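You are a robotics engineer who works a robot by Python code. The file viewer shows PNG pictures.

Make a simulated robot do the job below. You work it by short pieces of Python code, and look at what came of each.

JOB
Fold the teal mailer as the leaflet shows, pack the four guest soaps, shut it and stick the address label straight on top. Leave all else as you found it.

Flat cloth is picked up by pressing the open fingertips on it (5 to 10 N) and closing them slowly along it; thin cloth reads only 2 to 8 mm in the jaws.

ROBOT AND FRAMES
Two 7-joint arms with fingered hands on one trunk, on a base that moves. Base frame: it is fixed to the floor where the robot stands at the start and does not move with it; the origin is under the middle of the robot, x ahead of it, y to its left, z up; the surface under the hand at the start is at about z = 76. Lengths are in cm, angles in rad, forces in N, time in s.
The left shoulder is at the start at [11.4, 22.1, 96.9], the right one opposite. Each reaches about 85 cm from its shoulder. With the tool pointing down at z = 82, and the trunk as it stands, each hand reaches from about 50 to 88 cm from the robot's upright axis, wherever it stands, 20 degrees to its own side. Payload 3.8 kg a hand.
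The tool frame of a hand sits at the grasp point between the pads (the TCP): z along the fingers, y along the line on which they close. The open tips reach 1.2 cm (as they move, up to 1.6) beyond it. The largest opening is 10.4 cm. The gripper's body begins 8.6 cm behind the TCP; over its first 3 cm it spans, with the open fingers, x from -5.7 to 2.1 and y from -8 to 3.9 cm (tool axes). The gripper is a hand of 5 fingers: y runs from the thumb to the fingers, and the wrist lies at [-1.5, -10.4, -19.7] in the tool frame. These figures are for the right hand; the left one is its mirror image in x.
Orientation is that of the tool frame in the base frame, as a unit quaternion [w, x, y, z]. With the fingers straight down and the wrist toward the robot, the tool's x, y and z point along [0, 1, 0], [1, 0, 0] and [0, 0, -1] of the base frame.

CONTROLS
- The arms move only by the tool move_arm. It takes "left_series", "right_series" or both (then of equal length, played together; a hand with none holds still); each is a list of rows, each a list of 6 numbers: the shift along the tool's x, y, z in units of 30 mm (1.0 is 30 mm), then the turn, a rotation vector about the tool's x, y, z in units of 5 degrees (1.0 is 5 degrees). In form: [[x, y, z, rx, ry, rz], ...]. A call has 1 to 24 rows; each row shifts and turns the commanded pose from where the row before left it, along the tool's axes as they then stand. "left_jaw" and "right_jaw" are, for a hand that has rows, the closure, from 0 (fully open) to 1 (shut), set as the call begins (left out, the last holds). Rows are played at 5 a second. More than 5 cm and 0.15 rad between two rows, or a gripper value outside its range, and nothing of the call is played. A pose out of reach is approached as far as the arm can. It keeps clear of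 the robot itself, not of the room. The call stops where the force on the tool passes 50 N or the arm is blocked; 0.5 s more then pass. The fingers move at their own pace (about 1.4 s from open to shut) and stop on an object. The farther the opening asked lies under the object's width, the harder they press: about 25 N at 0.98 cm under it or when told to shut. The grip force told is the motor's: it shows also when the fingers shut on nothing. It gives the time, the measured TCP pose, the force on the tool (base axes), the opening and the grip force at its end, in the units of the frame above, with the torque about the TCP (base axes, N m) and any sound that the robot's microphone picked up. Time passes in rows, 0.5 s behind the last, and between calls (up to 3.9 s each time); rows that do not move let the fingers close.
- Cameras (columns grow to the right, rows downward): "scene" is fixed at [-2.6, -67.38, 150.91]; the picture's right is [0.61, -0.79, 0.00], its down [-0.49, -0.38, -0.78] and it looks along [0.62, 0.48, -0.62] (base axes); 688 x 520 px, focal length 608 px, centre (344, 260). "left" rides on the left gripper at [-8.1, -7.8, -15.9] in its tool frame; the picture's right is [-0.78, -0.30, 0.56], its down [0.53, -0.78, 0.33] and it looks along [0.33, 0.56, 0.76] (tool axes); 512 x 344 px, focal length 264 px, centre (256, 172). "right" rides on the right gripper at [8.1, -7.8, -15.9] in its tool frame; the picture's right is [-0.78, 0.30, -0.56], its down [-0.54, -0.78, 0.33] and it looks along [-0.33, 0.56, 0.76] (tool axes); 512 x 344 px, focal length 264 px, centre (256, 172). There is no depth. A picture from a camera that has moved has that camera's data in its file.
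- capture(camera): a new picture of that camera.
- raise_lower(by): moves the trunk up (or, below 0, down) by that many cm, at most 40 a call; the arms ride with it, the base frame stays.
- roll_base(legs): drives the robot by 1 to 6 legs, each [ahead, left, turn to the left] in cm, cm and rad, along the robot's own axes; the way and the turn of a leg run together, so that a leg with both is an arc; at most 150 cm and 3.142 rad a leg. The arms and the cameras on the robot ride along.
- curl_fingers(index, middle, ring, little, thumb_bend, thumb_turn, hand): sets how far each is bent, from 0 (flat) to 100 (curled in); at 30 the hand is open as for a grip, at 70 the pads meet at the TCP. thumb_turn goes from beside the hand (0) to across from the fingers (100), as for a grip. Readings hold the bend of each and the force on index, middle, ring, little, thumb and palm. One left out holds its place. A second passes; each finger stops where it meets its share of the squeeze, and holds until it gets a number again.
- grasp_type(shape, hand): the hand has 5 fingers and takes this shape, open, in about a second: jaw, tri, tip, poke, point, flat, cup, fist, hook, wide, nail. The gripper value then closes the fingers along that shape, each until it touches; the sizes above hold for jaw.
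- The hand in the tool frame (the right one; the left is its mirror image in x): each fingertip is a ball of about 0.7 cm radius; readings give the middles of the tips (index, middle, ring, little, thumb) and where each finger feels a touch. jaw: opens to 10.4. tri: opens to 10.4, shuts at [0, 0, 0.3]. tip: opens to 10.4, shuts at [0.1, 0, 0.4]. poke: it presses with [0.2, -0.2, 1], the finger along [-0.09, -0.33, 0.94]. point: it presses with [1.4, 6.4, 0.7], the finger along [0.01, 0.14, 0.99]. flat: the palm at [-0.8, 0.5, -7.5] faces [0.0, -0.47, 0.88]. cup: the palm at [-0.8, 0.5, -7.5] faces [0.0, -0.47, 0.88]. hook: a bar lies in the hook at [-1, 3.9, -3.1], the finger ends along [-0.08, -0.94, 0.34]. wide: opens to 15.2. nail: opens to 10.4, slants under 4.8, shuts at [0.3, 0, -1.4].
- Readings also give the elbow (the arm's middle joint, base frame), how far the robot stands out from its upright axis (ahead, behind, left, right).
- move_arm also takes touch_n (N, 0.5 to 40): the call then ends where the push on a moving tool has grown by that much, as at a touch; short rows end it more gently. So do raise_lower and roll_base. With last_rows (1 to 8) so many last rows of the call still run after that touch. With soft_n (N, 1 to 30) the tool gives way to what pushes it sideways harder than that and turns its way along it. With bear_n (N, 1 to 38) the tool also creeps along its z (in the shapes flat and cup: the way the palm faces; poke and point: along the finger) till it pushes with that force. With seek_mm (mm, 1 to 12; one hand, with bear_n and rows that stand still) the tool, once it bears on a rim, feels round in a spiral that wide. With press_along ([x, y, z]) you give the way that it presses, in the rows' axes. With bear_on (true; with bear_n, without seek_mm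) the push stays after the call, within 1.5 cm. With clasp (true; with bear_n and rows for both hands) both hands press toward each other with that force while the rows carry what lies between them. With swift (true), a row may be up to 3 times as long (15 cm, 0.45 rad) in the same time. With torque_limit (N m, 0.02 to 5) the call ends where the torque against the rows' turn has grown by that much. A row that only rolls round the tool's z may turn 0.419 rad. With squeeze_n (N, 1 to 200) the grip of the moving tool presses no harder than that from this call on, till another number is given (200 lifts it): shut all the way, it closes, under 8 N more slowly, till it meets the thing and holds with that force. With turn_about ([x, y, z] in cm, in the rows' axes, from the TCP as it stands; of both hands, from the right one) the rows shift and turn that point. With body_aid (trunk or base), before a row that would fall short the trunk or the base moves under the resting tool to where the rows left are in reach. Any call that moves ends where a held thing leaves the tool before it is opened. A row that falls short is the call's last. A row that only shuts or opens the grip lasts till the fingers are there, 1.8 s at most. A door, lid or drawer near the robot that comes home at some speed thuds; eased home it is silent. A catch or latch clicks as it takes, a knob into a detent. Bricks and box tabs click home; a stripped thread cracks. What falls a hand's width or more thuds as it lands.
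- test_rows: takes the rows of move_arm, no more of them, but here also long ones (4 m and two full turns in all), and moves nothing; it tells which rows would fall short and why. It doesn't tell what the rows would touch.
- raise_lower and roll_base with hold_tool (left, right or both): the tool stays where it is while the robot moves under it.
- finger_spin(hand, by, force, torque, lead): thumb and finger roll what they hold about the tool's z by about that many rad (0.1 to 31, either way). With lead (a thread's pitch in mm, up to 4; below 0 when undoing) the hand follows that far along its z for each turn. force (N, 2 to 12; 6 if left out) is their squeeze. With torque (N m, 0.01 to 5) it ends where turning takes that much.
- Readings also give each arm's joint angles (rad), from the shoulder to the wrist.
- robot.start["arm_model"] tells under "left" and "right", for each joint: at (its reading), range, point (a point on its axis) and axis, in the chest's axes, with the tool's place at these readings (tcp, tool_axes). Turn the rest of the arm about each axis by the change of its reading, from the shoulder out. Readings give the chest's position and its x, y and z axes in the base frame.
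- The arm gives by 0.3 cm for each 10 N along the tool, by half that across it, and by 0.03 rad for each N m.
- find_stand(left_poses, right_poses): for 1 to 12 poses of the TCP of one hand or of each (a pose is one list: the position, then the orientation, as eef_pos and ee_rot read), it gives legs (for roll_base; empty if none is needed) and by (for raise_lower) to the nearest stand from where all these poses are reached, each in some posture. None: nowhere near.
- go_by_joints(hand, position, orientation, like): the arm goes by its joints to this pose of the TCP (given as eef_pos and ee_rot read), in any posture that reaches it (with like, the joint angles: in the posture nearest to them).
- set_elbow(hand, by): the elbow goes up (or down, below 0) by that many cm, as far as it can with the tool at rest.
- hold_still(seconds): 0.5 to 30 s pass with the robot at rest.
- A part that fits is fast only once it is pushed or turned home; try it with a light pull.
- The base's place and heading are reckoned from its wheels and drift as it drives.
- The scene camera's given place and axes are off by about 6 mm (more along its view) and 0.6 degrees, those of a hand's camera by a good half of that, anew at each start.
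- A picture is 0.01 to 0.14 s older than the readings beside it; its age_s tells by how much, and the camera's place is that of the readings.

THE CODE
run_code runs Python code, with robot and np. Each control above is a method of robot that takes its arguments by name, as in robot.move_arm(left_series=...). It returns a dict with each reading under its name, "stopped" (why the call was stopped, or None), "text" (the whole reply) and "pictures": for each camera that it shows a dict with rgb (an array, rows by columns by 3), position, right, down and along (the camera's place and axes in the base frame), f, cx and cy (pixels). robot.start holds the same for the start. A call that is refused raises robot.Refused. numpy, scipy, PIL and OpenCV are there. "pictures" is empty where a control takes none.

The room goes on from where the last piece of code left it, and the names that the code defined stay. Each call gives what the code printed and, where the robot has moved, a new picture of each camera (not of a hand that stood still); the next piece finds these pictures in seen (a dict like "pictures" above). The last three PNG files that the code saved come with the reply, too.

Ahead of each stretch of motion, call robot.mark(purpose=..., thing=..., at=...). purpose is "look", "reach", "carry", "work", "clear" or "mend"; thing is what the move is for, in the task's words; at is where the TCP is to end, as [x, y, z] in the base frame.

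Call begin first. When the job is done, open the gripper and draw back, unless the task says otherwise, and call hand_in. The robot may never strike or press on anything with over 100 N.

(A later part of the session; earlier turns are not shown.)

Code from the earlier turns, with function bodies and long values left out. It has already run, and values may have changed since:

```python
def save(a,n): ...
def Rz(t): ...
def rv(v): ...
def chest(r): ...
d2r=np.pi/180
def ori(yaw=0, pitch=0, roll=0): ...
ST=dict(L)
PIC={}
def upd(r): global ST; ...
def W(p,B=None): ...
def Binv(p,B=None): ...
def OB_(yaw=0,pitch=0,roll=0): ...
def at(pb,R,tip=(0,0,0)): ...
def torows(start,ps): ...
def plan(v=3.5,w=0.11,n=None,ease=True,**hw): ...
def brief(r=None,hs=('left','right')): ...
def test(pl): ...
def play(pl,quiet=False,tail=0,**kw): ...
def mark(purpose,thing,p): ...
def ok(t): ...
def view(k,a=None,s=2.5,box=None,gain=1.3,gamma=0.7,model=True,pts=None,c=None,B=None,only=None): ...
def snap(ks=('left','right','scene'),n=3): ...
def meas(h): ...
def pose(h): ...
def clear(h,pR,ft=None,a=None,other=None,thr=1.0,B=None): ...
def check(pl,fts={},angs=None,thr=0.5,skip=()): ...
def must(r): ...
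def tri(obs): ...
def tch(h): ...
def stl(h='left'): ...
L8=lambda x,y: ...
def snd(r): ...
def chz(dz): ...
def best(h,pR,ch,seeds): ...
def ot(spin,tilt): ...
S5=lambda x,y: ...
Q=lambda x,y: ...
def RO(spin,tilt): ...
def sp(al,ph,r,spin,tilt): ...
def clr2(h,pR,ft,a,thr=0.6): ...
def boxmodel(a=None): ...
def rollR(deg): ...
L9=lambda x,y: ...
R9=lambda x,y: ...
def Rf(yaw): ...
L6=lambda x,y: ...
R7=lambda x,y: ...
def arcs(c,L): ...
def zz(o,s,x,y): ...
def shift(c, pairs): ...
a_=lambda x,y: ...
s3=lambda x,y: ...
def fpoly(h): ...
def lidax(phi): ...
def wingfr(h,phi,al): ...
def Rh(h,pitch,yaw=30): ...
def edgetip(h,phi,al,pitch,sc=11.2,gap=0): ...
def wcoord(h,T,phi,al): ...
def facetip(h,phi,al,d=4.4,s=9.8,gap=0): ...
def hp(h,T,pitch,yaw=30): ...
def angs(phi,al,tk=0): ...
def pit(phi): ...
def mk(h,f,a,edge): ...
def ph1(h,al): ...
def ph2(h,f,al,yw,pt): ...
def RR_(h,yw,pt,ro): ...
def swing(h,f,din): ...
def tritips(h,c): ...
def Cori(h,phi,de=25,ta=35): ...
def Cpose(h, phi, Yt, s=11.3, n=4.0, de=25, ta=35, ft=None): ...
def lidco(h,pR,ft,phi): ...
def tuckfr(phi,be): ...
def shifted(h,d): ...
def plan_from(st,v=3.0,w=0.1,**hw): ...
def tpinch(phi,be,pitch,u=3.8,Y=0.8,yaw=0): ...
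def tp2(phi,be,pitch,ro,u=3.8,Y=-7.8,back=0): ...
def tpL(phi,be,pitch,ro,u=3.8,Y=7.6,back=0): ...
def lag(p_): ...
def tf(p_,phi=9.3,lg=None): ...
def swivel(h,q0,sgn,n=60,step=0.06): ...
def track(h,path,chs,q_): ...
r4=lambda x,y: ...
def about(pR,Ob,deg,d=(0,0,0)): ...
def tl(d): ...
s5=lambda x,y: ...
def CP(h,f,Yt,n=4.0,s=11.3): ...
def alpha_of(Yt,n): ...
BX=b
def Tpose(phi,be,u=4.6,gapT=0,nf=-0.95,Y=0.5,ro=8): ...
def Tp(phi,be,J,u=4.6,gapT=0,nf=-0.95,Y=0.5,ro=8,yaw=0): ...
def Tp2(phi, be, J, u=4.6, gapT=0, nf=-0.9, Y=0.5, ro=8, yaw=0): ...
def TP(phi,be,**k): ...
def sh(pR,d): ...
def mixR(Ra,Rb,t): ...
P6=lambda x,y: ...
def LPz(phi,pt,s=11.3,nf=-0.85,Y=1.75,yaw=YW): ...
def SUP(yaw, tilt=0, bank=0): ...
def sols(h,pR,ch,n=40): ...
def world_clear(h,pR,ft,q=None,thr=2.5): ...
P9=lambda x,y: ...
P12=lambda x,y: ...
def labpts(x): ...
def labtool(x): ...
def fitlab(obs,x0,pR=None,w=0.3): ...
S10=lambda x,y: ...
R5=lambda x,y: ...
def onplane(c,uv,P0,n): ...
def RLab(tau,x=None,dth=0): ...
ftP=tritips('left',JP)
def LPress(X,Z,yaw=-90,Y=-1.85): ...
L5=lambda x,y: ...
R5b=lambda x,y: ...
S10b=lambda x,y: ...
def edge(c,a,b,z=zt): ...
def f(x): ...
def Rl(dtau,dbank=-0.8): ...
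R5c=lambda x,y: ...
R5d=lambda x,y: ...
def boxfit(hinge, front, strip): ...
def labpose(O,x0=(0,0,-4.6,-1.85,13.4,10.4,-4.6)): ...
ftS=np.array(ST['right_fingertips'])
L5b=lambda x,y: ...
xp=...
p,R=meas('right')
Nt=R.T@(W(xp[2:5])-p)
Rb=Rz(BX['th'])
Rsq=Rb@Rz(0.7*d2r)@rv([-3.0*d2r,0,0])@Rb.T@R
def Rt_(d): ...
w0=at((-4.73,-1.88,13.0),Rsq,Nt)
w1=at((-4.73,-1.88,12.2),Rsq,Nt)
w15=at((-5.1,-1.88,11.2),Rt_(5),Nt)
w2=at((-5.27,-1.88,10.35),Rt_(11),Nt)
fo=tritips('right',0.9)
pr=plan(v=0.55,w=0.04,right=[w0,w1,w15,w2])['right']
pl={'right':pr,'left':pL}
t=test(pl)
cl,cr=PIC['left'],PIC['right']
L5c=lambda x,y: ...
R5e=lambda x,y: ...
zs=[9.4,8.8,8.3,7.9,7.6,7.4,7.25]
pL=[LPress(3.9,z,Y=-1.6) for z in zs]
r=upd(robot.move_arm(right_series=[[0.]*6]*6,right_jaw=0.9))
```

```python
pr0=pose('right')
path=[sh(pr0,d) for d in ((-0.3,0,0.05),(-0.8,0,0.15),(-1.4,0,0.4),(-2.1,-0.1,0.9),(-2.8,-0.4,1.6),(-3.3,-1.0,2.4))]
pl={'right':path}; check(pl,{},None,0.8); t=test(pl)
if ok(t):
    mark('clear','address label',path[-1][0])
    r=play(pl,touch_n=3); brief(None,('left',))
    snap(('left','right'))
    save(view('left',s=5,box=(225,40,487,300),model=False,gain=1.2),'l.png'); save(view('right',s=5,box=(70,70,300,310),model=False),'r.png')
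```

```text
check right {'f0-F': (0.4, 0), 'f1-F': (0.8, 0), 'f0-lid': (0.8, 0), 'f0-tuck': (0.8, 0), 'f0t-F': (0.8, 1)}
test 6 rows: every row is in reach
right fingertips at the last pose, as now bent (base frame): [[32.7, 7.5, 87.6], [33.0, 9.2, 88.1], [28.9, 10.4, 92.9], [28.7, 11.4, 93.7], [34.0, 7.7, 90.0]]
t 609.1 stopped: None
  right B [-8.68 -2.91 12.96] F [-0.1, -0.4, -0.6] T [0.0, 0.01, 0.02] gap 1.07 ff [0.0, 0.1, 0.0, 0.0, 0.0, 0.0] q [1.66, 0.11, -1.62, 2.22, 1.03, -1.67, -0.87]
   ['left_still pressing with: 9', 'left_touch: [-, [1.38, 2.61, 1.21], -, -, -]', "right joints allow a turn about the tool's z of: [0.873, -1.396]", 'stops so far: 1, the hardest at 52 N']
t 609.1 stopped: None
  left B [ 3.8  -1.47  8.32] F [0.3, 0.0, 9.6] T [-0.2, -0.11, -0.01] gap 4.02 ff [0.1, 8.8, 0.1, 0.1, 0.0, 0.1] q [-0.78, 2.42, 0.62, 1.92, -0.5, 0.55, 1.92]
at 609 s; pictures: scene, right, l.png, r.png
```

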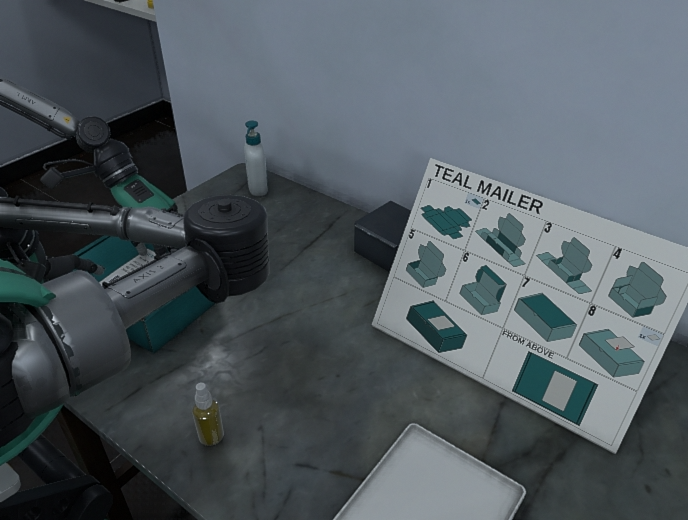

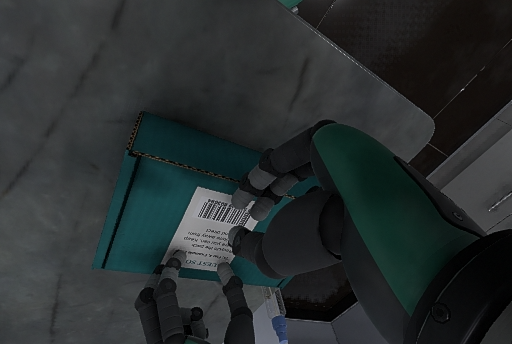

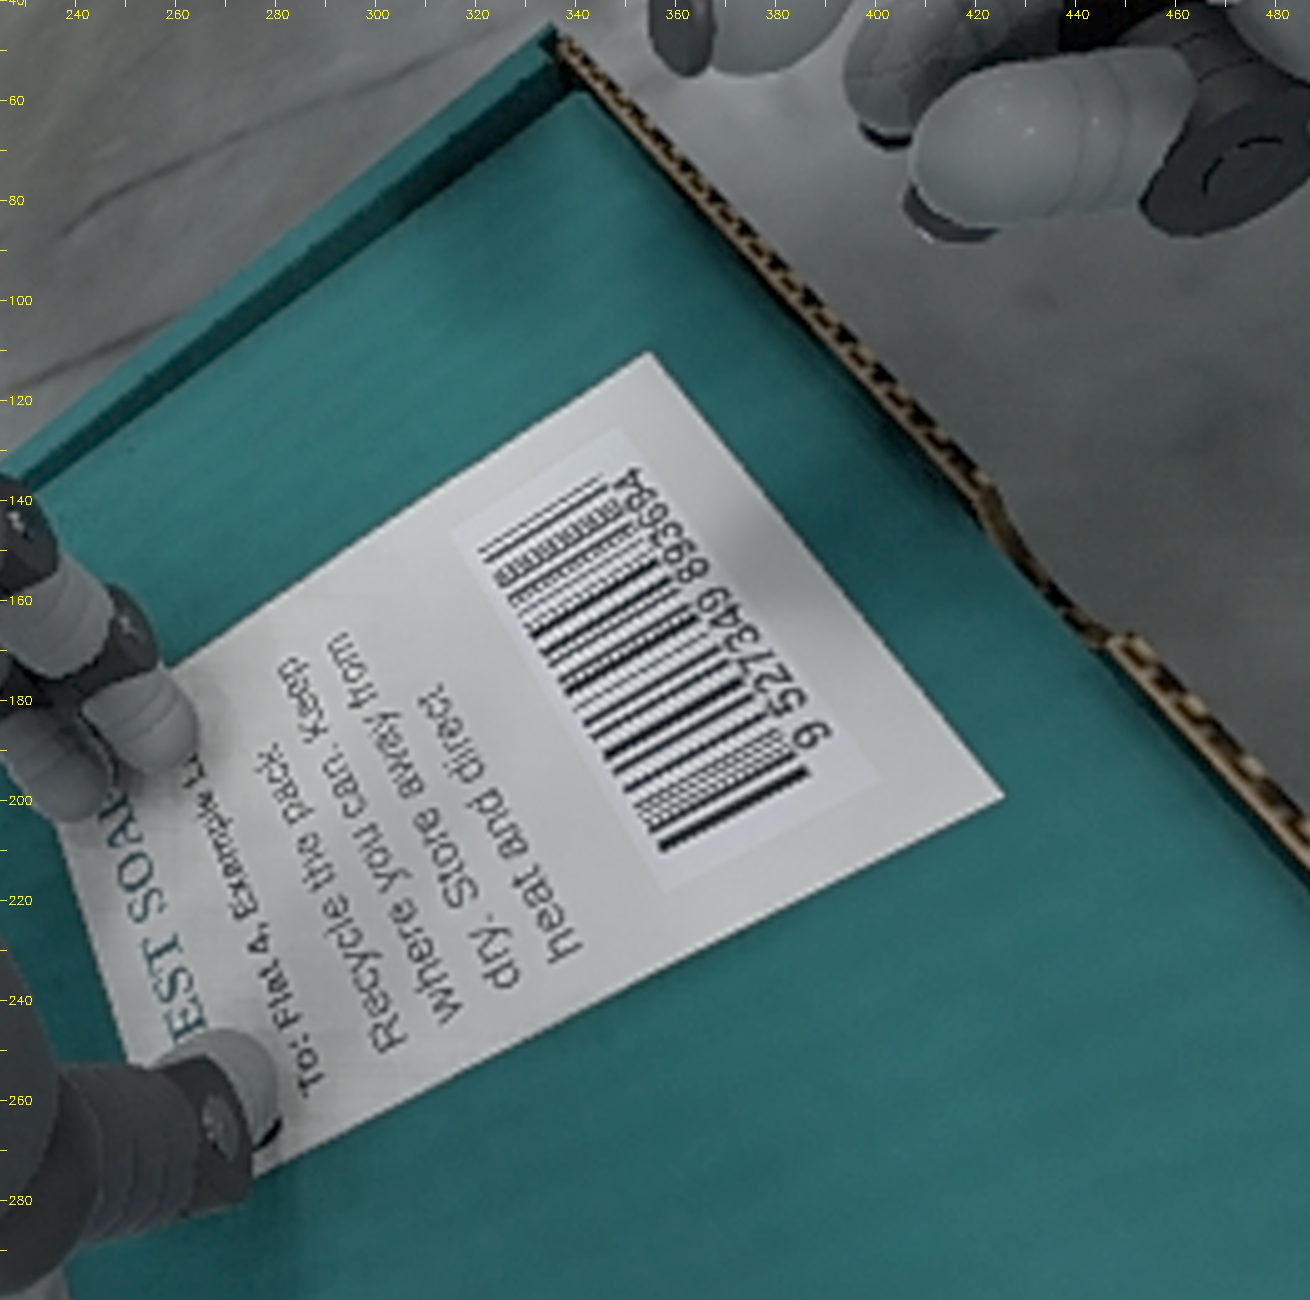

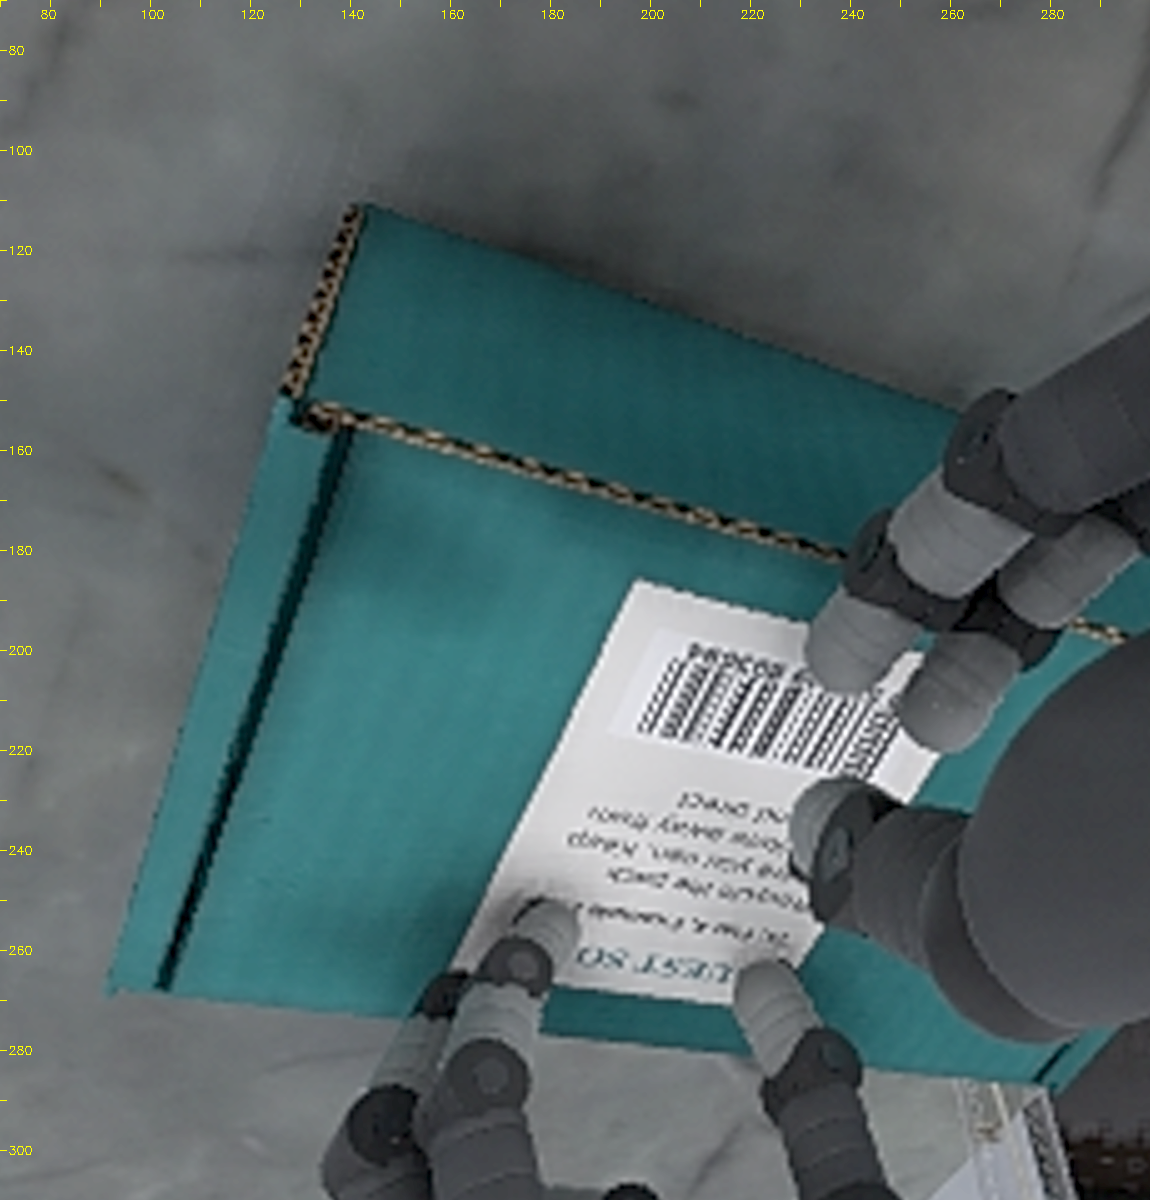

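```python
cl=PIC['left']
print('label near',edge(cl,L5c(650,350),L5c(1006,797),76.28+6.9),'left side',edge(cl,L5c(1006,797),L5c(265,1173),76.28+7.05),'right side',edge(cl,L5c(650,350),L5c(180,665),76.28+7.05))
def lidZ(X): return 7.3+(X-5.9)*0.04
def LP2(X,dz,Y=-1.95):
    R=Rz(BX['th'])@rv([0,-2.3*d2r,0])@ori(-90,0,0); return at((X,Y,lidZ(X)+dz),R,(0,0,1.15))
print((LP2(0,0)[1].T@Rz(BX['th'])@np.array([1,0,0.04])).round(3))
pr0=pose('right'); plf=pose('left')
RR=(np.array([55,-13,95.0]),SUP(-0.05,17))
wr=[sh(pr0,(0.3,-5,2.0)),(np.array([38.5,-3,93.0]),mixR(pr0[1],RR[1],0.4)),(np.array([46,-9,94.5]),mixR(pr0[1],RR[1],0.75)),RR]
pr=plan(v=2.8,w=0.1,right=wr)['right']; n=len(pr)
pL=plan(n=n,left=[sh(plf,(0,0,1.3)),LP2(2.0,1.8),LP2(0.1,1.3),LP2(0.1,0.45)])['left']
pl={'right':pr,'left':pL}; check(pl,{'right':tritips('right',0.3),'left':ftP},None,1.5); t=test(pl)
for pR,x in zip(pr,track('right',pr,chest(ST),ST['right_joint angles'])): print(pR[0].round(1),x[3][3].round(0),round(x[2],2),world_clear('right',pR,tritips('right',0.),x[0],6))
```

```text
label near (array([-5.7 , -5.75,  6.9 ]), array([-5.77,  2.09,  6.9 ]), np.float64(0.46)) left side (array([-5.75,  2.13,  7.05]), array([4.55, 2.15, 7.05]), np.float64(0.13)) right side (array([-5.69, -5.64,  7.05]), array([ 2.96, -5.74,  7.05]), np.float64(-0.65))
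[1. 0. 0.]
check right {}
check left {'f1t-lid': (0.2, 0), 'f0t-lid': (0.2, 0), 'tht-lid': (0.3, 0)}
test 13 rows: every row is in reach
left fingertips at the last pose, as now bent (base frame): [[41.0, 6.9, 84.2], [42.7, 6.9, 84.3], [43.9, 10.3, 90.2], [44.9, 10.5, 91.0], [41.5, 12.3, 84.4]]
right fingertips at the last pose, as now bent (base frame): [[55.3, -13.9, 93.6], [55.4, -12.1, 93.6], [50.4, -10.3, 97.2], [49.8, -9.2, 97.6], [56.0, -13.1, 96.1]]
[32.9  6.8 89.8] [ 35. -23. 117.] 0.25 {}
[33.3  4.2 90.9] [ 34. -26. 118.] 0.18 {}
[33.9  1.9 91.6] [ 34. -28. 119.] 0.12 {}
[35.6 -0.2 92.3] [ 33. -30. 119.] 0.09 {}
[37.7 -2.2 92.8] [ 33. -33. 118.] 0.08 {}
[39.7 -4.1 93.3] [ 32. -35. 117.] 0.08 {}
[41.7 -5.9 93.8] [ 31. -37. 116.] 0.09 {}
[43.9 -7.6 94.2] [ 30. -39. 115.] 0.11 {}
[46.2 -9.1 94.5] [ 29. -40. 114.] 0.15 {}
[ 48.5 -10.4  94.7] [ 28. -41. 113.] 0.2 {}
[ 51.  -11.6  94.9] [ 28. -42. 112.] 0.26 {}
[ 53.7 -12.6  95. ] [ 28. -42. 112.] 0.33 {}
[ 55. -13.  95.] [ 28. -42. 112.] 0.37 {}
at 609 s; pictures: scene
```

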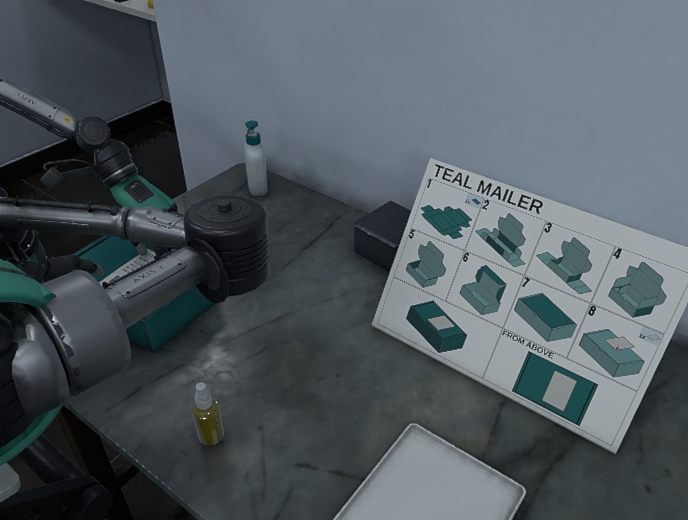

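```python
cc=[clear('right',pR,tritips('right',0.0),None,(pl['left'][i],ftP),1.0) for i,pR in enumerate(pl['right'])]; print(cc)
jr=0.0 if not any(cc) else 0.3
mark('work','address label',pl['left'][-1][0])
r=must(play(pl,right_jaw=jr))
r=upd(robot.move_arm(left_series=[[0.]*6]*5,bear_n=10)); brief(r,('left',)); print(tch('left'),snd(r))
snap()
save(view('left',model=False),'l.png'); save(view('scene',s=5,box=(30,170,260,370),model=False),'s.png')
```

```text
[{}, {}, {}, {}, {}, {}, {}, {}, {}, {}, {}, {}, {}]
t 612.1 stopped: None
  right B [ 12.52 -25.27  18.72] F [-0.1, 0.2, 0.3] T [0.0, 0.01, 0.0] gap 9.75 ff [0.1, 0.0, 0.0, 0.1, 0.1, 0.0] q [1.79, 0.83, -1.63, 2.13, 0.96, -1.41, -1.73]
  left B [-0.04 -1.96  8.31] F [0.5, 0.0, -0.5] T [-0.04, 0.01, -0.01] gap 4.02 ff [0.5, 0.0, 0.0, 0.0, 0.0, 0.0] q [-0.68, 2.42, 0.52, 2.09, -0.54, 0.41, 1.97]
   ['left_touch: [[-1.26, 2.76, 1.22], -, -, -, -]', "left joints allow a turn about the tool's z of: [1.222, -0.349]", "right joints allow a turn about the tool's z of: [4.014, -2.094]", 'stops so far: 1, the hardest at 52 N']
t 613.6 stopped: None
  left B [ 0.18 -2.07  7.87] F [-0.2, 0.8, 12.4] T [0.2, 0.05, -0.03] gap 3.74 ff [2.8, 0.0, 0.1, 0.0, 8.6, 0.1] q [-0.68, 2.42, 0.52, 2.09, -0.54, 0.41, 1.97]
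   ['left_mean force: [-0.27, 0.77, 9.78]', 'left_touch: [[-1.29, 2.73, 1.18], -, -, -, [-0.41, -3.08, 1.2]]', 'right_mean force: [-0.17, -0.09, 0.02]', "left joints allow a turn about the tool's z of: [1.222, -0.349]", 'stops so far: 1, the hardest at 52 N']
[[-1.07, -4.79, 7.0], None, None, None, [-0.18, 1.02, 7.03]] None
at 616 s; pictures: scene, right, left, l.png, s.png
```

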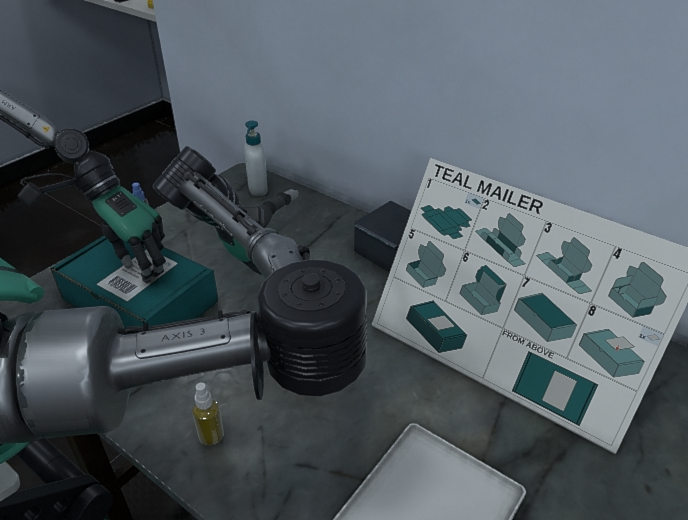

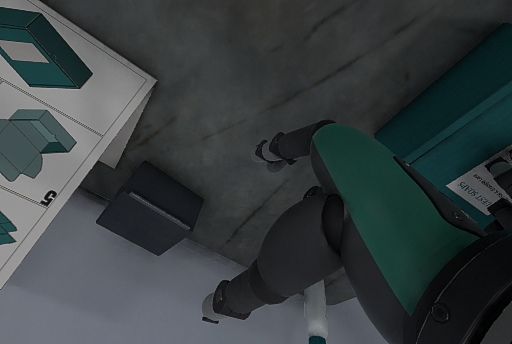

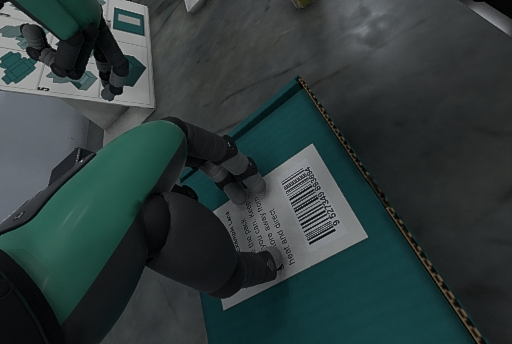

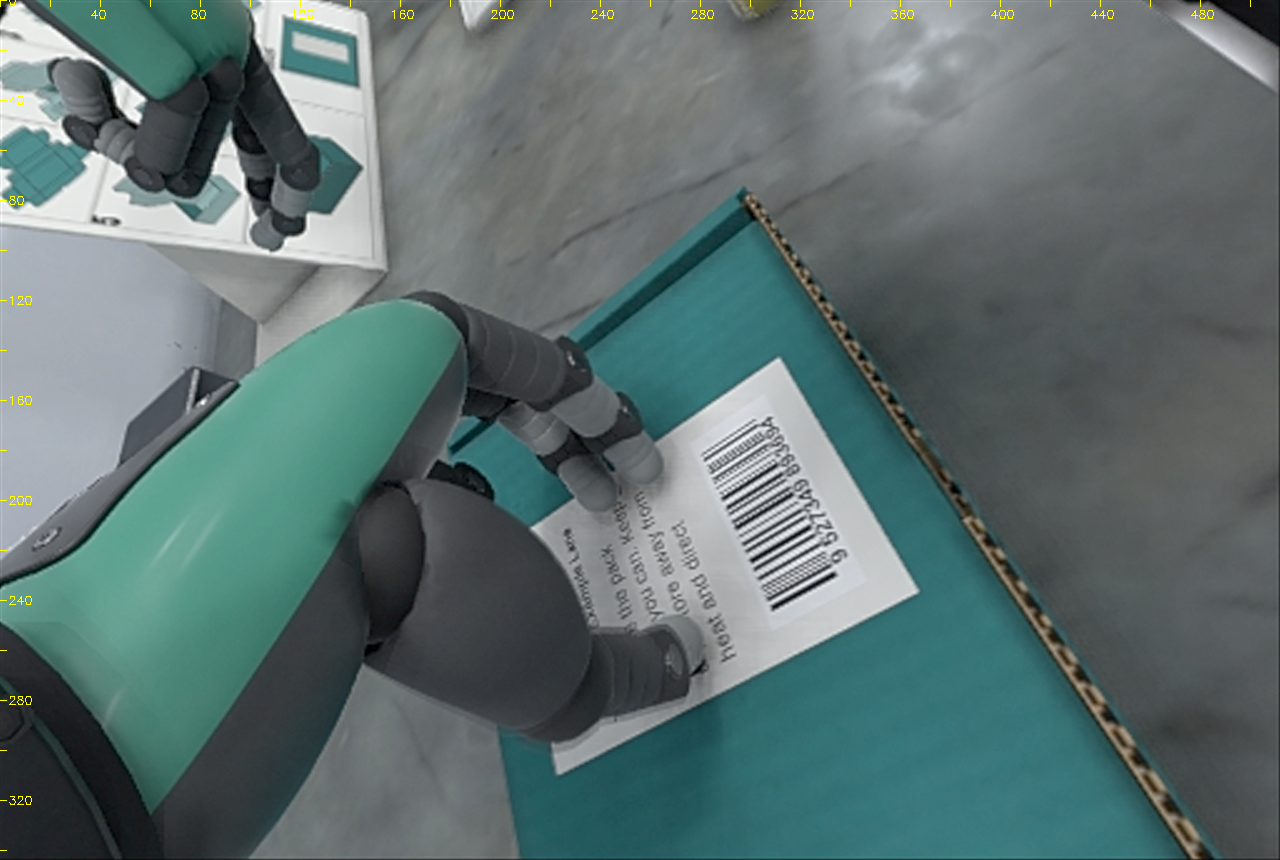

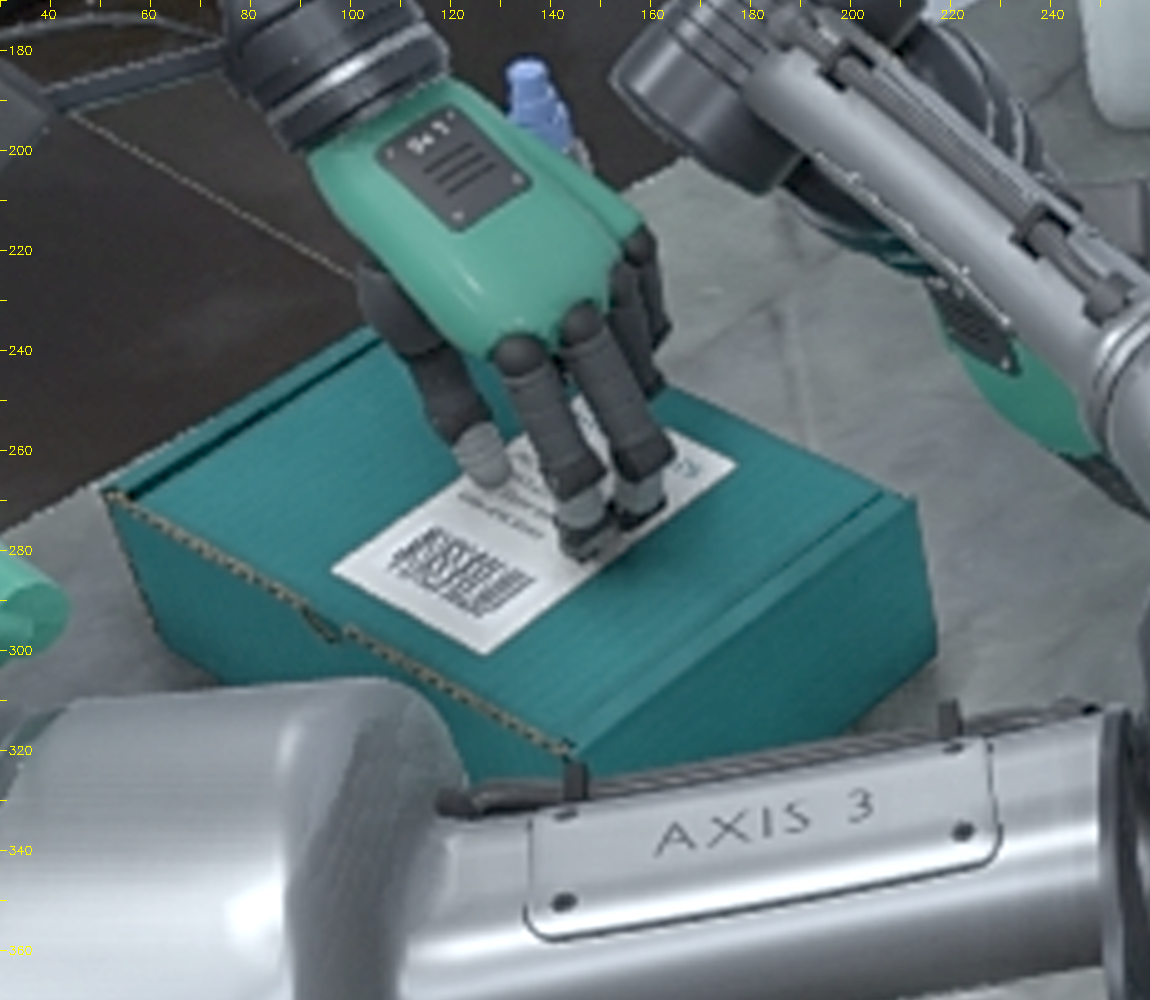

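```python
def LP2(X,dz,Y=-1.9):
    R=Rz(BX['th'])@rv([0,-1.2*d2r,0])@ori(-90,-0.6,0); return at((X,Y,lidZ(X)+dz),R,(0,0,1.15))
def hop(X,jaw=None,Y=-1.9,n=None):
    plf=pose('left'); X0=Binv(plf[0])[0]
    pl=plan(v=1.2,n=n,left=[sh(plf,(0,0,1.3)),LP2((X+X0)/2,1.5,Y),LP2(X,1.1,Y),LP2(X,0.4,Y)]); t=robot.test_rows(left_series=torows(plf,pl['left']))
    assert ok(t),t['text']
    mark('work','address label',LP2(X,0,Y)[0])
    must(play(pl,quiet=True,**({} if jaw is None else dict(left_jaw=jaw))))
    r=must(upd(robot.move_arm(left_series=[[0.]*6]*4,bear_n=10))); print(X,ST['left_finger forces'],ST['left_mean force'],tch('left'),snd(r))
hop(-3.9)
snap(('left','scene'))
save(view('left',model=False),'l.png'); save(view('scene',s=5,box=(30,170,260,370),model=False),'s.png')
```

```text
-3.9 [7.7, 2.2, 0.0, 0.0, 1.2, 0.0] [-0.38, -0.06, 7.63] [[-4.84, -4.65, 6.98], [-2.52, -4.44, 7.08], None, None, [-4.28, 1.13, 7.11]] None
at 623 s; pictures: scene, left, l.png, s.png
```

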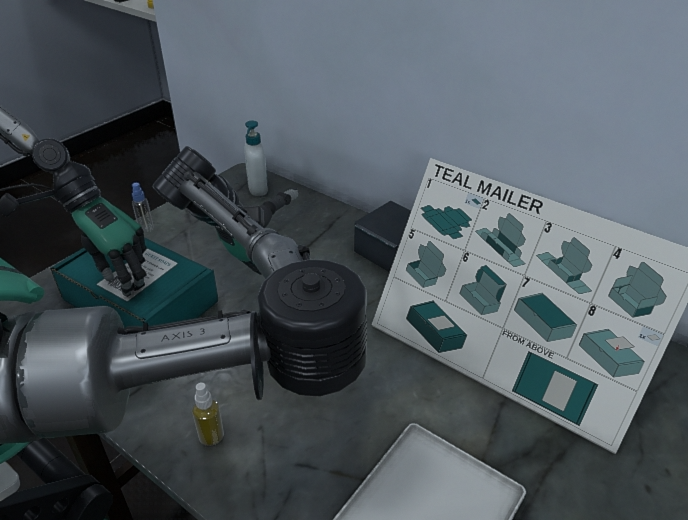

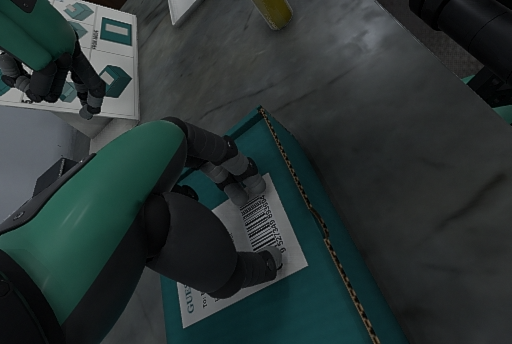

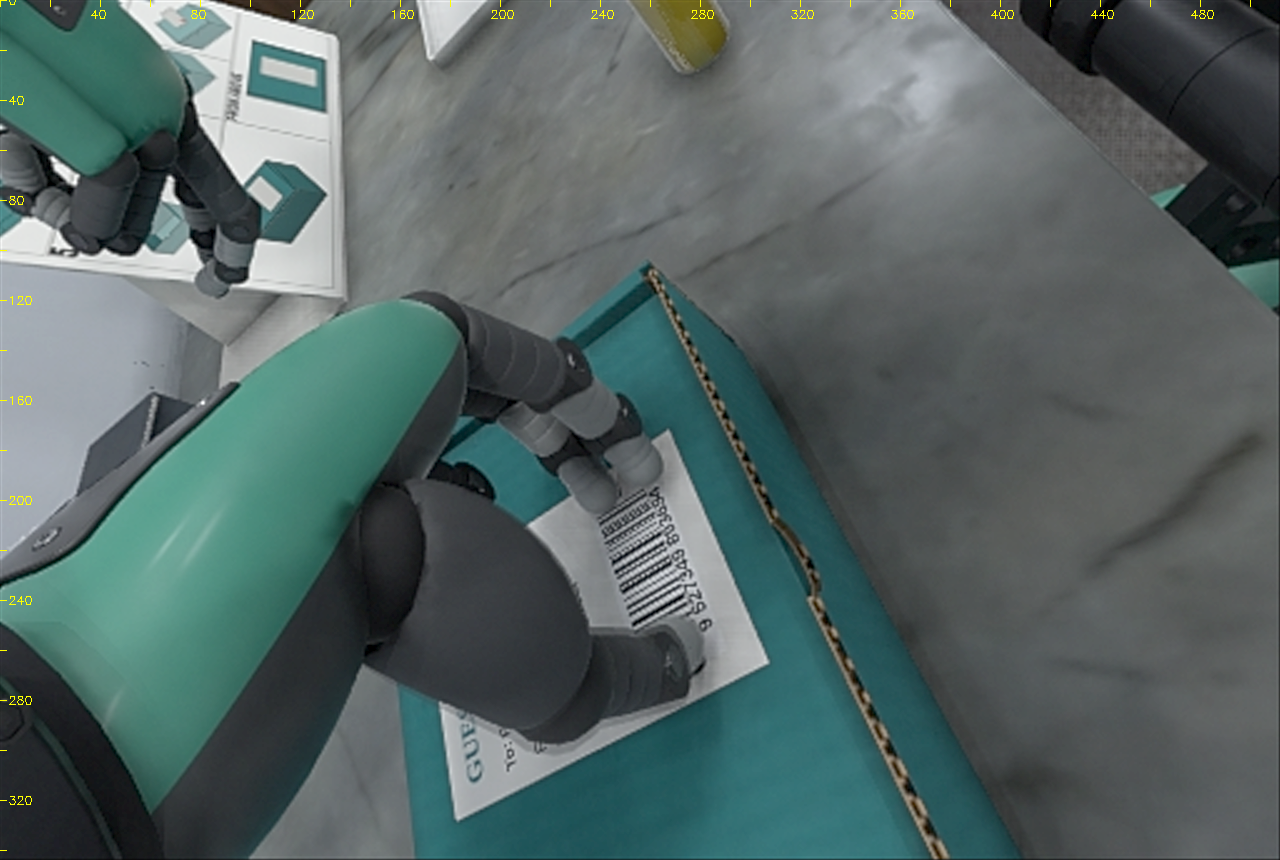

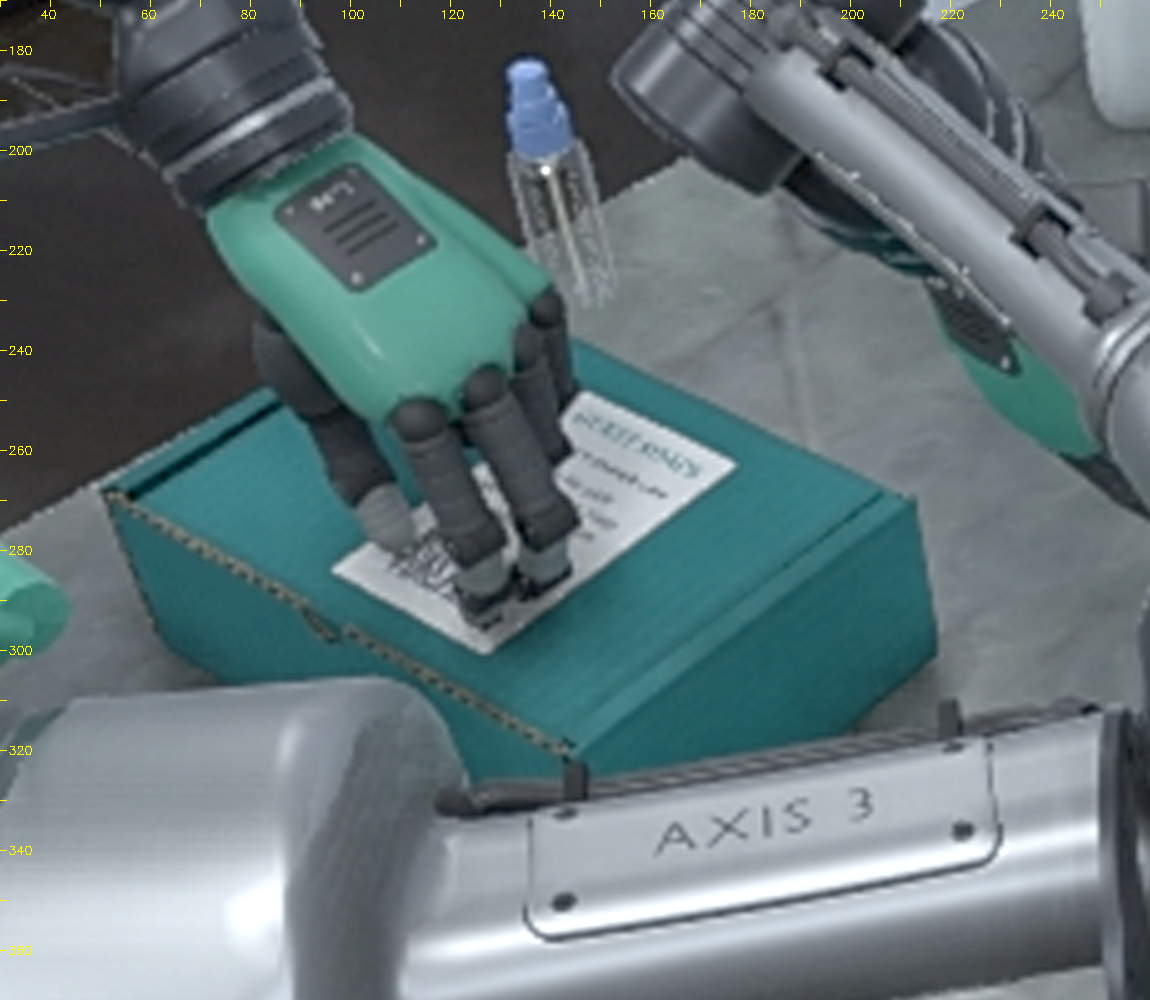

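```python
plf=pose('left'); Rn=plf[1]@rv([-1.6*d2r,0,0])
rows=torows(plf,[(plf[0],mixR(plf[1],Rn,0.5)),(plf[0],Rn)])+[[0.]*6]*2
mark('work','address label',plf[0])
r=must(upd(robot.move_arm(left_series=rows,bear_n=10))); print(ST['left_finger forces'],tch('left'))
def LP2(X,dz,Y=-1.7):
    R=Rz(BX['th'])@rv([0,-1.0*d2r,0])@ori(-90,-5,0); return at((X,Y,lidZ(X)+dz),R,(0,2.6,1.15))
for X in (-3.7,0.1,3.9): hop(X,Y=-1.7)
snap(('left','scene'))
save(view('left',model=False),'l.png'); save(view('scene',s=5,box=(30,170,260,370),model=False),'s.png')
```

```text
[0.0, 1.9, 0.0, 0.0, 8.6, 0.0] [None, [-2.59, -4.59, 6.94], None, None, [-4.26, 1.26, 6.93]]
-3.7 [8.2, 1.9, 0.0, 0.0, 0.0, 0.0] [-0.76, -1.37, 6.67] [[-4.49, -2.11, 6.94], [-2.45, -1.7, 6.95], None, None, None] None
0.1 [6.7, 3.4, 0.0, 0.0, 0.0, 0.1] [-0.95, -0.36, 6.35] [[-0.42, -1.66, 7.14], [1.52, -1.32, 7.19], None, None, None] None
3.9 [9.4, 2.2, 0.0, 0.0, 0.0, 0.1] [-0.06, -0.47, 8.33] [[3.01, -1.7, 7.23], [5.09, -1.4, 7.26], None, None, None] None
at 637 s; pictures: scene, left, l.png, s.png
```

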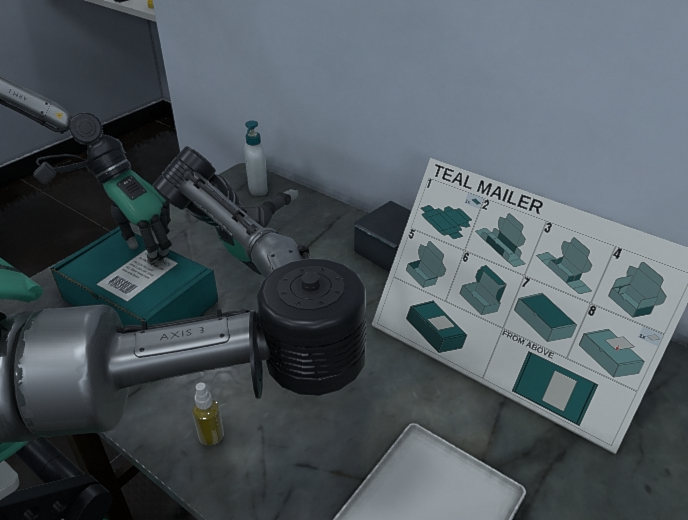

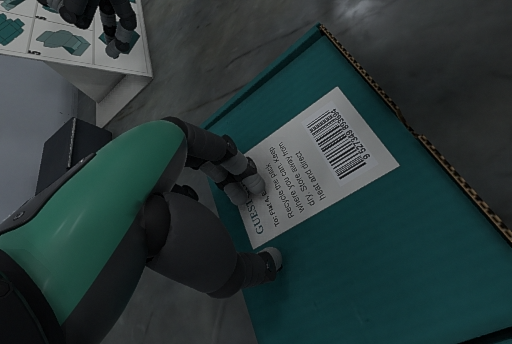

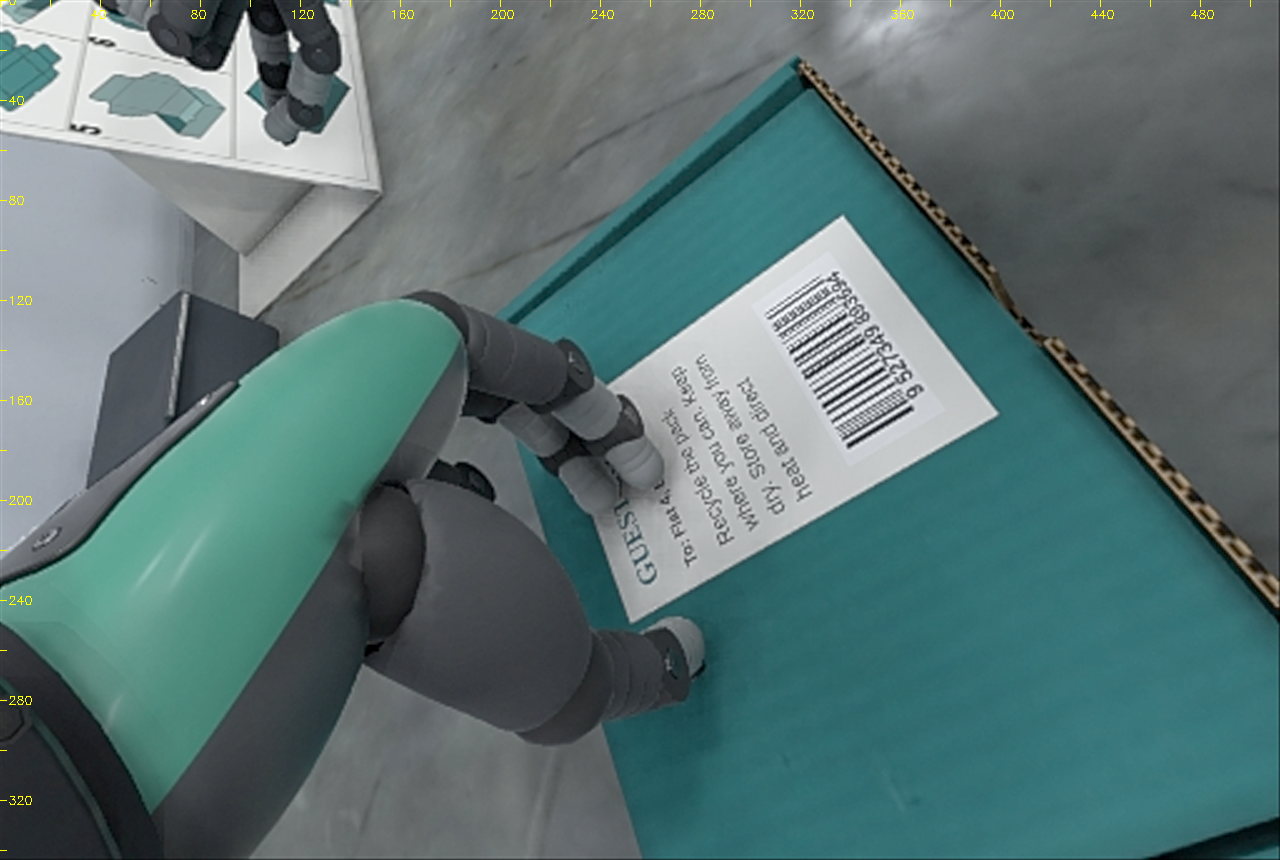

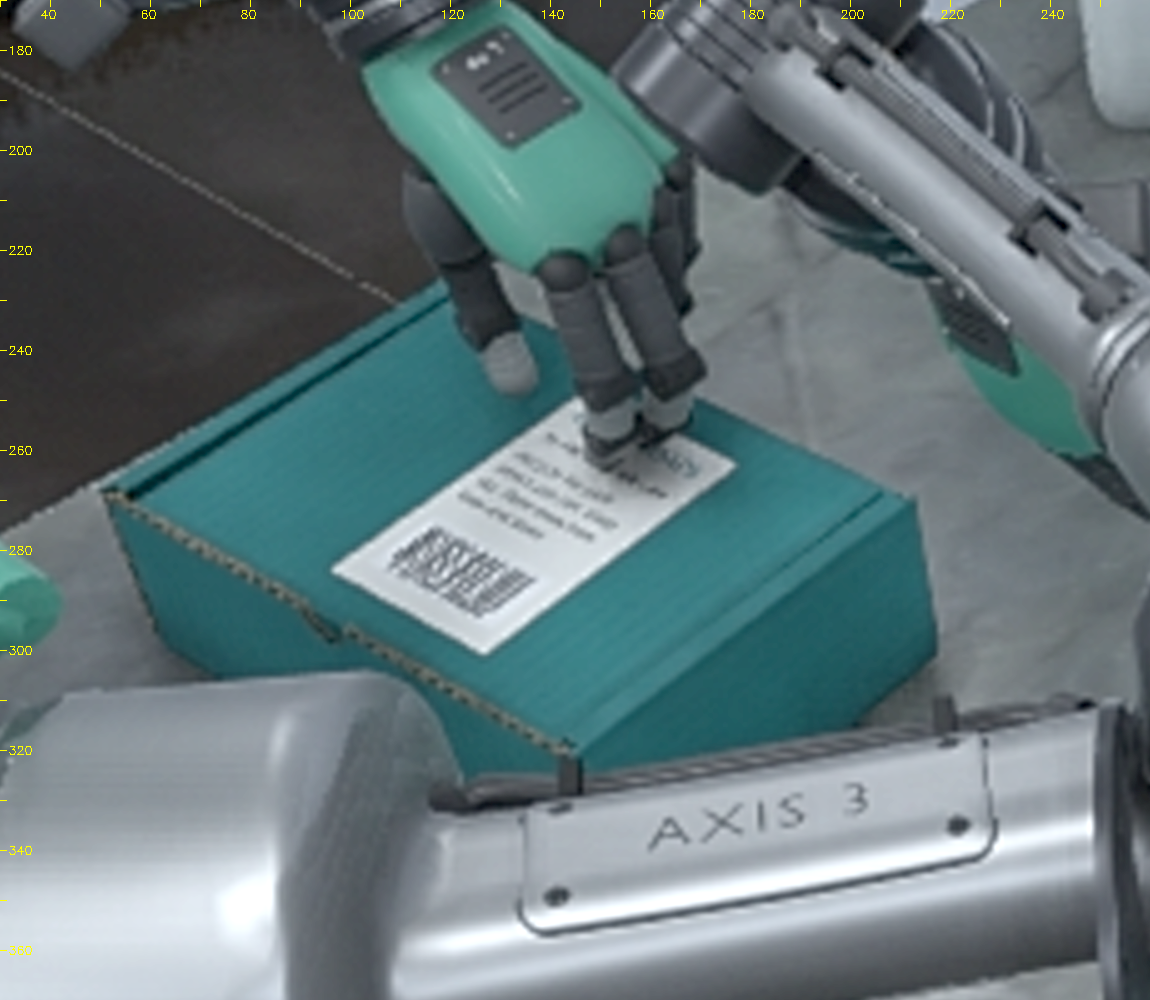

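```python
plf=pose('left')
LE=(W((1.0,13.0,22.0)),OB_(-80,5,0))
pl=plan(v=2.8,left=[sh(plf,(0,0.1,2.0)),sh(plf,(-0.5,3,8.0)),LE]); t=test(pl)
check(pl,{'left':tritips('left',0.0)},None,0.5)
if ok(t):
    mark('clear','teal mailer',LE[0])
    must(play({'left':pl['left'][:2]},quiet=True)); r=play({'left':pl['left'][2:]},left_jaw=0.0)
    r=upd(robot.hold_still(seconds=3)); brief(r)
    snap()
    save(view('left',model=False),'l.png'); save(view('scene',s=5,box=(30,170,260,370),model=False),'s.png'); save(view('scene',s=2,model=False),'s2.png')
```

```text
test 9 rows: every row is in reach
left fingertips at the last pose, as now bent (base frame): [[41.5, 21.6, 98.0], [43.3, 22.1, 98.0], [44.0, 26.2, 103.7], [45.0, 26.6, 104.3], [41.2, 27.2, 97.7]]
check left {}
t 641.9 stopped: None
  left B [ 0.98 12.99 22.09] F [0.6, 0.4, -0.6] T [0.0, -0.03, -0.03] gap 9.68 ff [0.0, 0.1, 0.0, 0.0, 0.0, 0.1] q [-0.11, 1.77, 0.36, 2.04, -0.78, 1.08, 2.16]
   ["left joints allow a turn about the tool's z of: [5.411, -0.524]", 'stops so far: 1, the hardest at 52 N']
t 645.1 stopped: None
  left B [ 1.   12.95 22.09] F [0.1, -0.2, 0.5] T [0.01, -0.01, 0.0] gap 9.68 ff [0.0, 0.0, 0.0, 0.0, 0.1, 0.0] q [-0.11, 1.77, 0.36, 2.03, -0.78, 1.08, 2.16]
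  right B [ 12.55 -25.21  18.67] F [0.7, 0.6, 0.3] T [-0.01, -0.03, -0.01] gap 9.75 ff [0.0, 0.1, 0.0, 0.0, 0.1, 0.1] q [1.78, 0.83, -1.64, 2.13, 0.96, -1.4, -1.73]
   ['left_mean force: [-0.06, -0.17, -0.03]', 'right_mean force: [0.12, 0.0, 0.03]', 'stops so far: 1, the hardest at 52 N']
at 648 s; pictures: scene, left, l.png, s.png, s2.png
```

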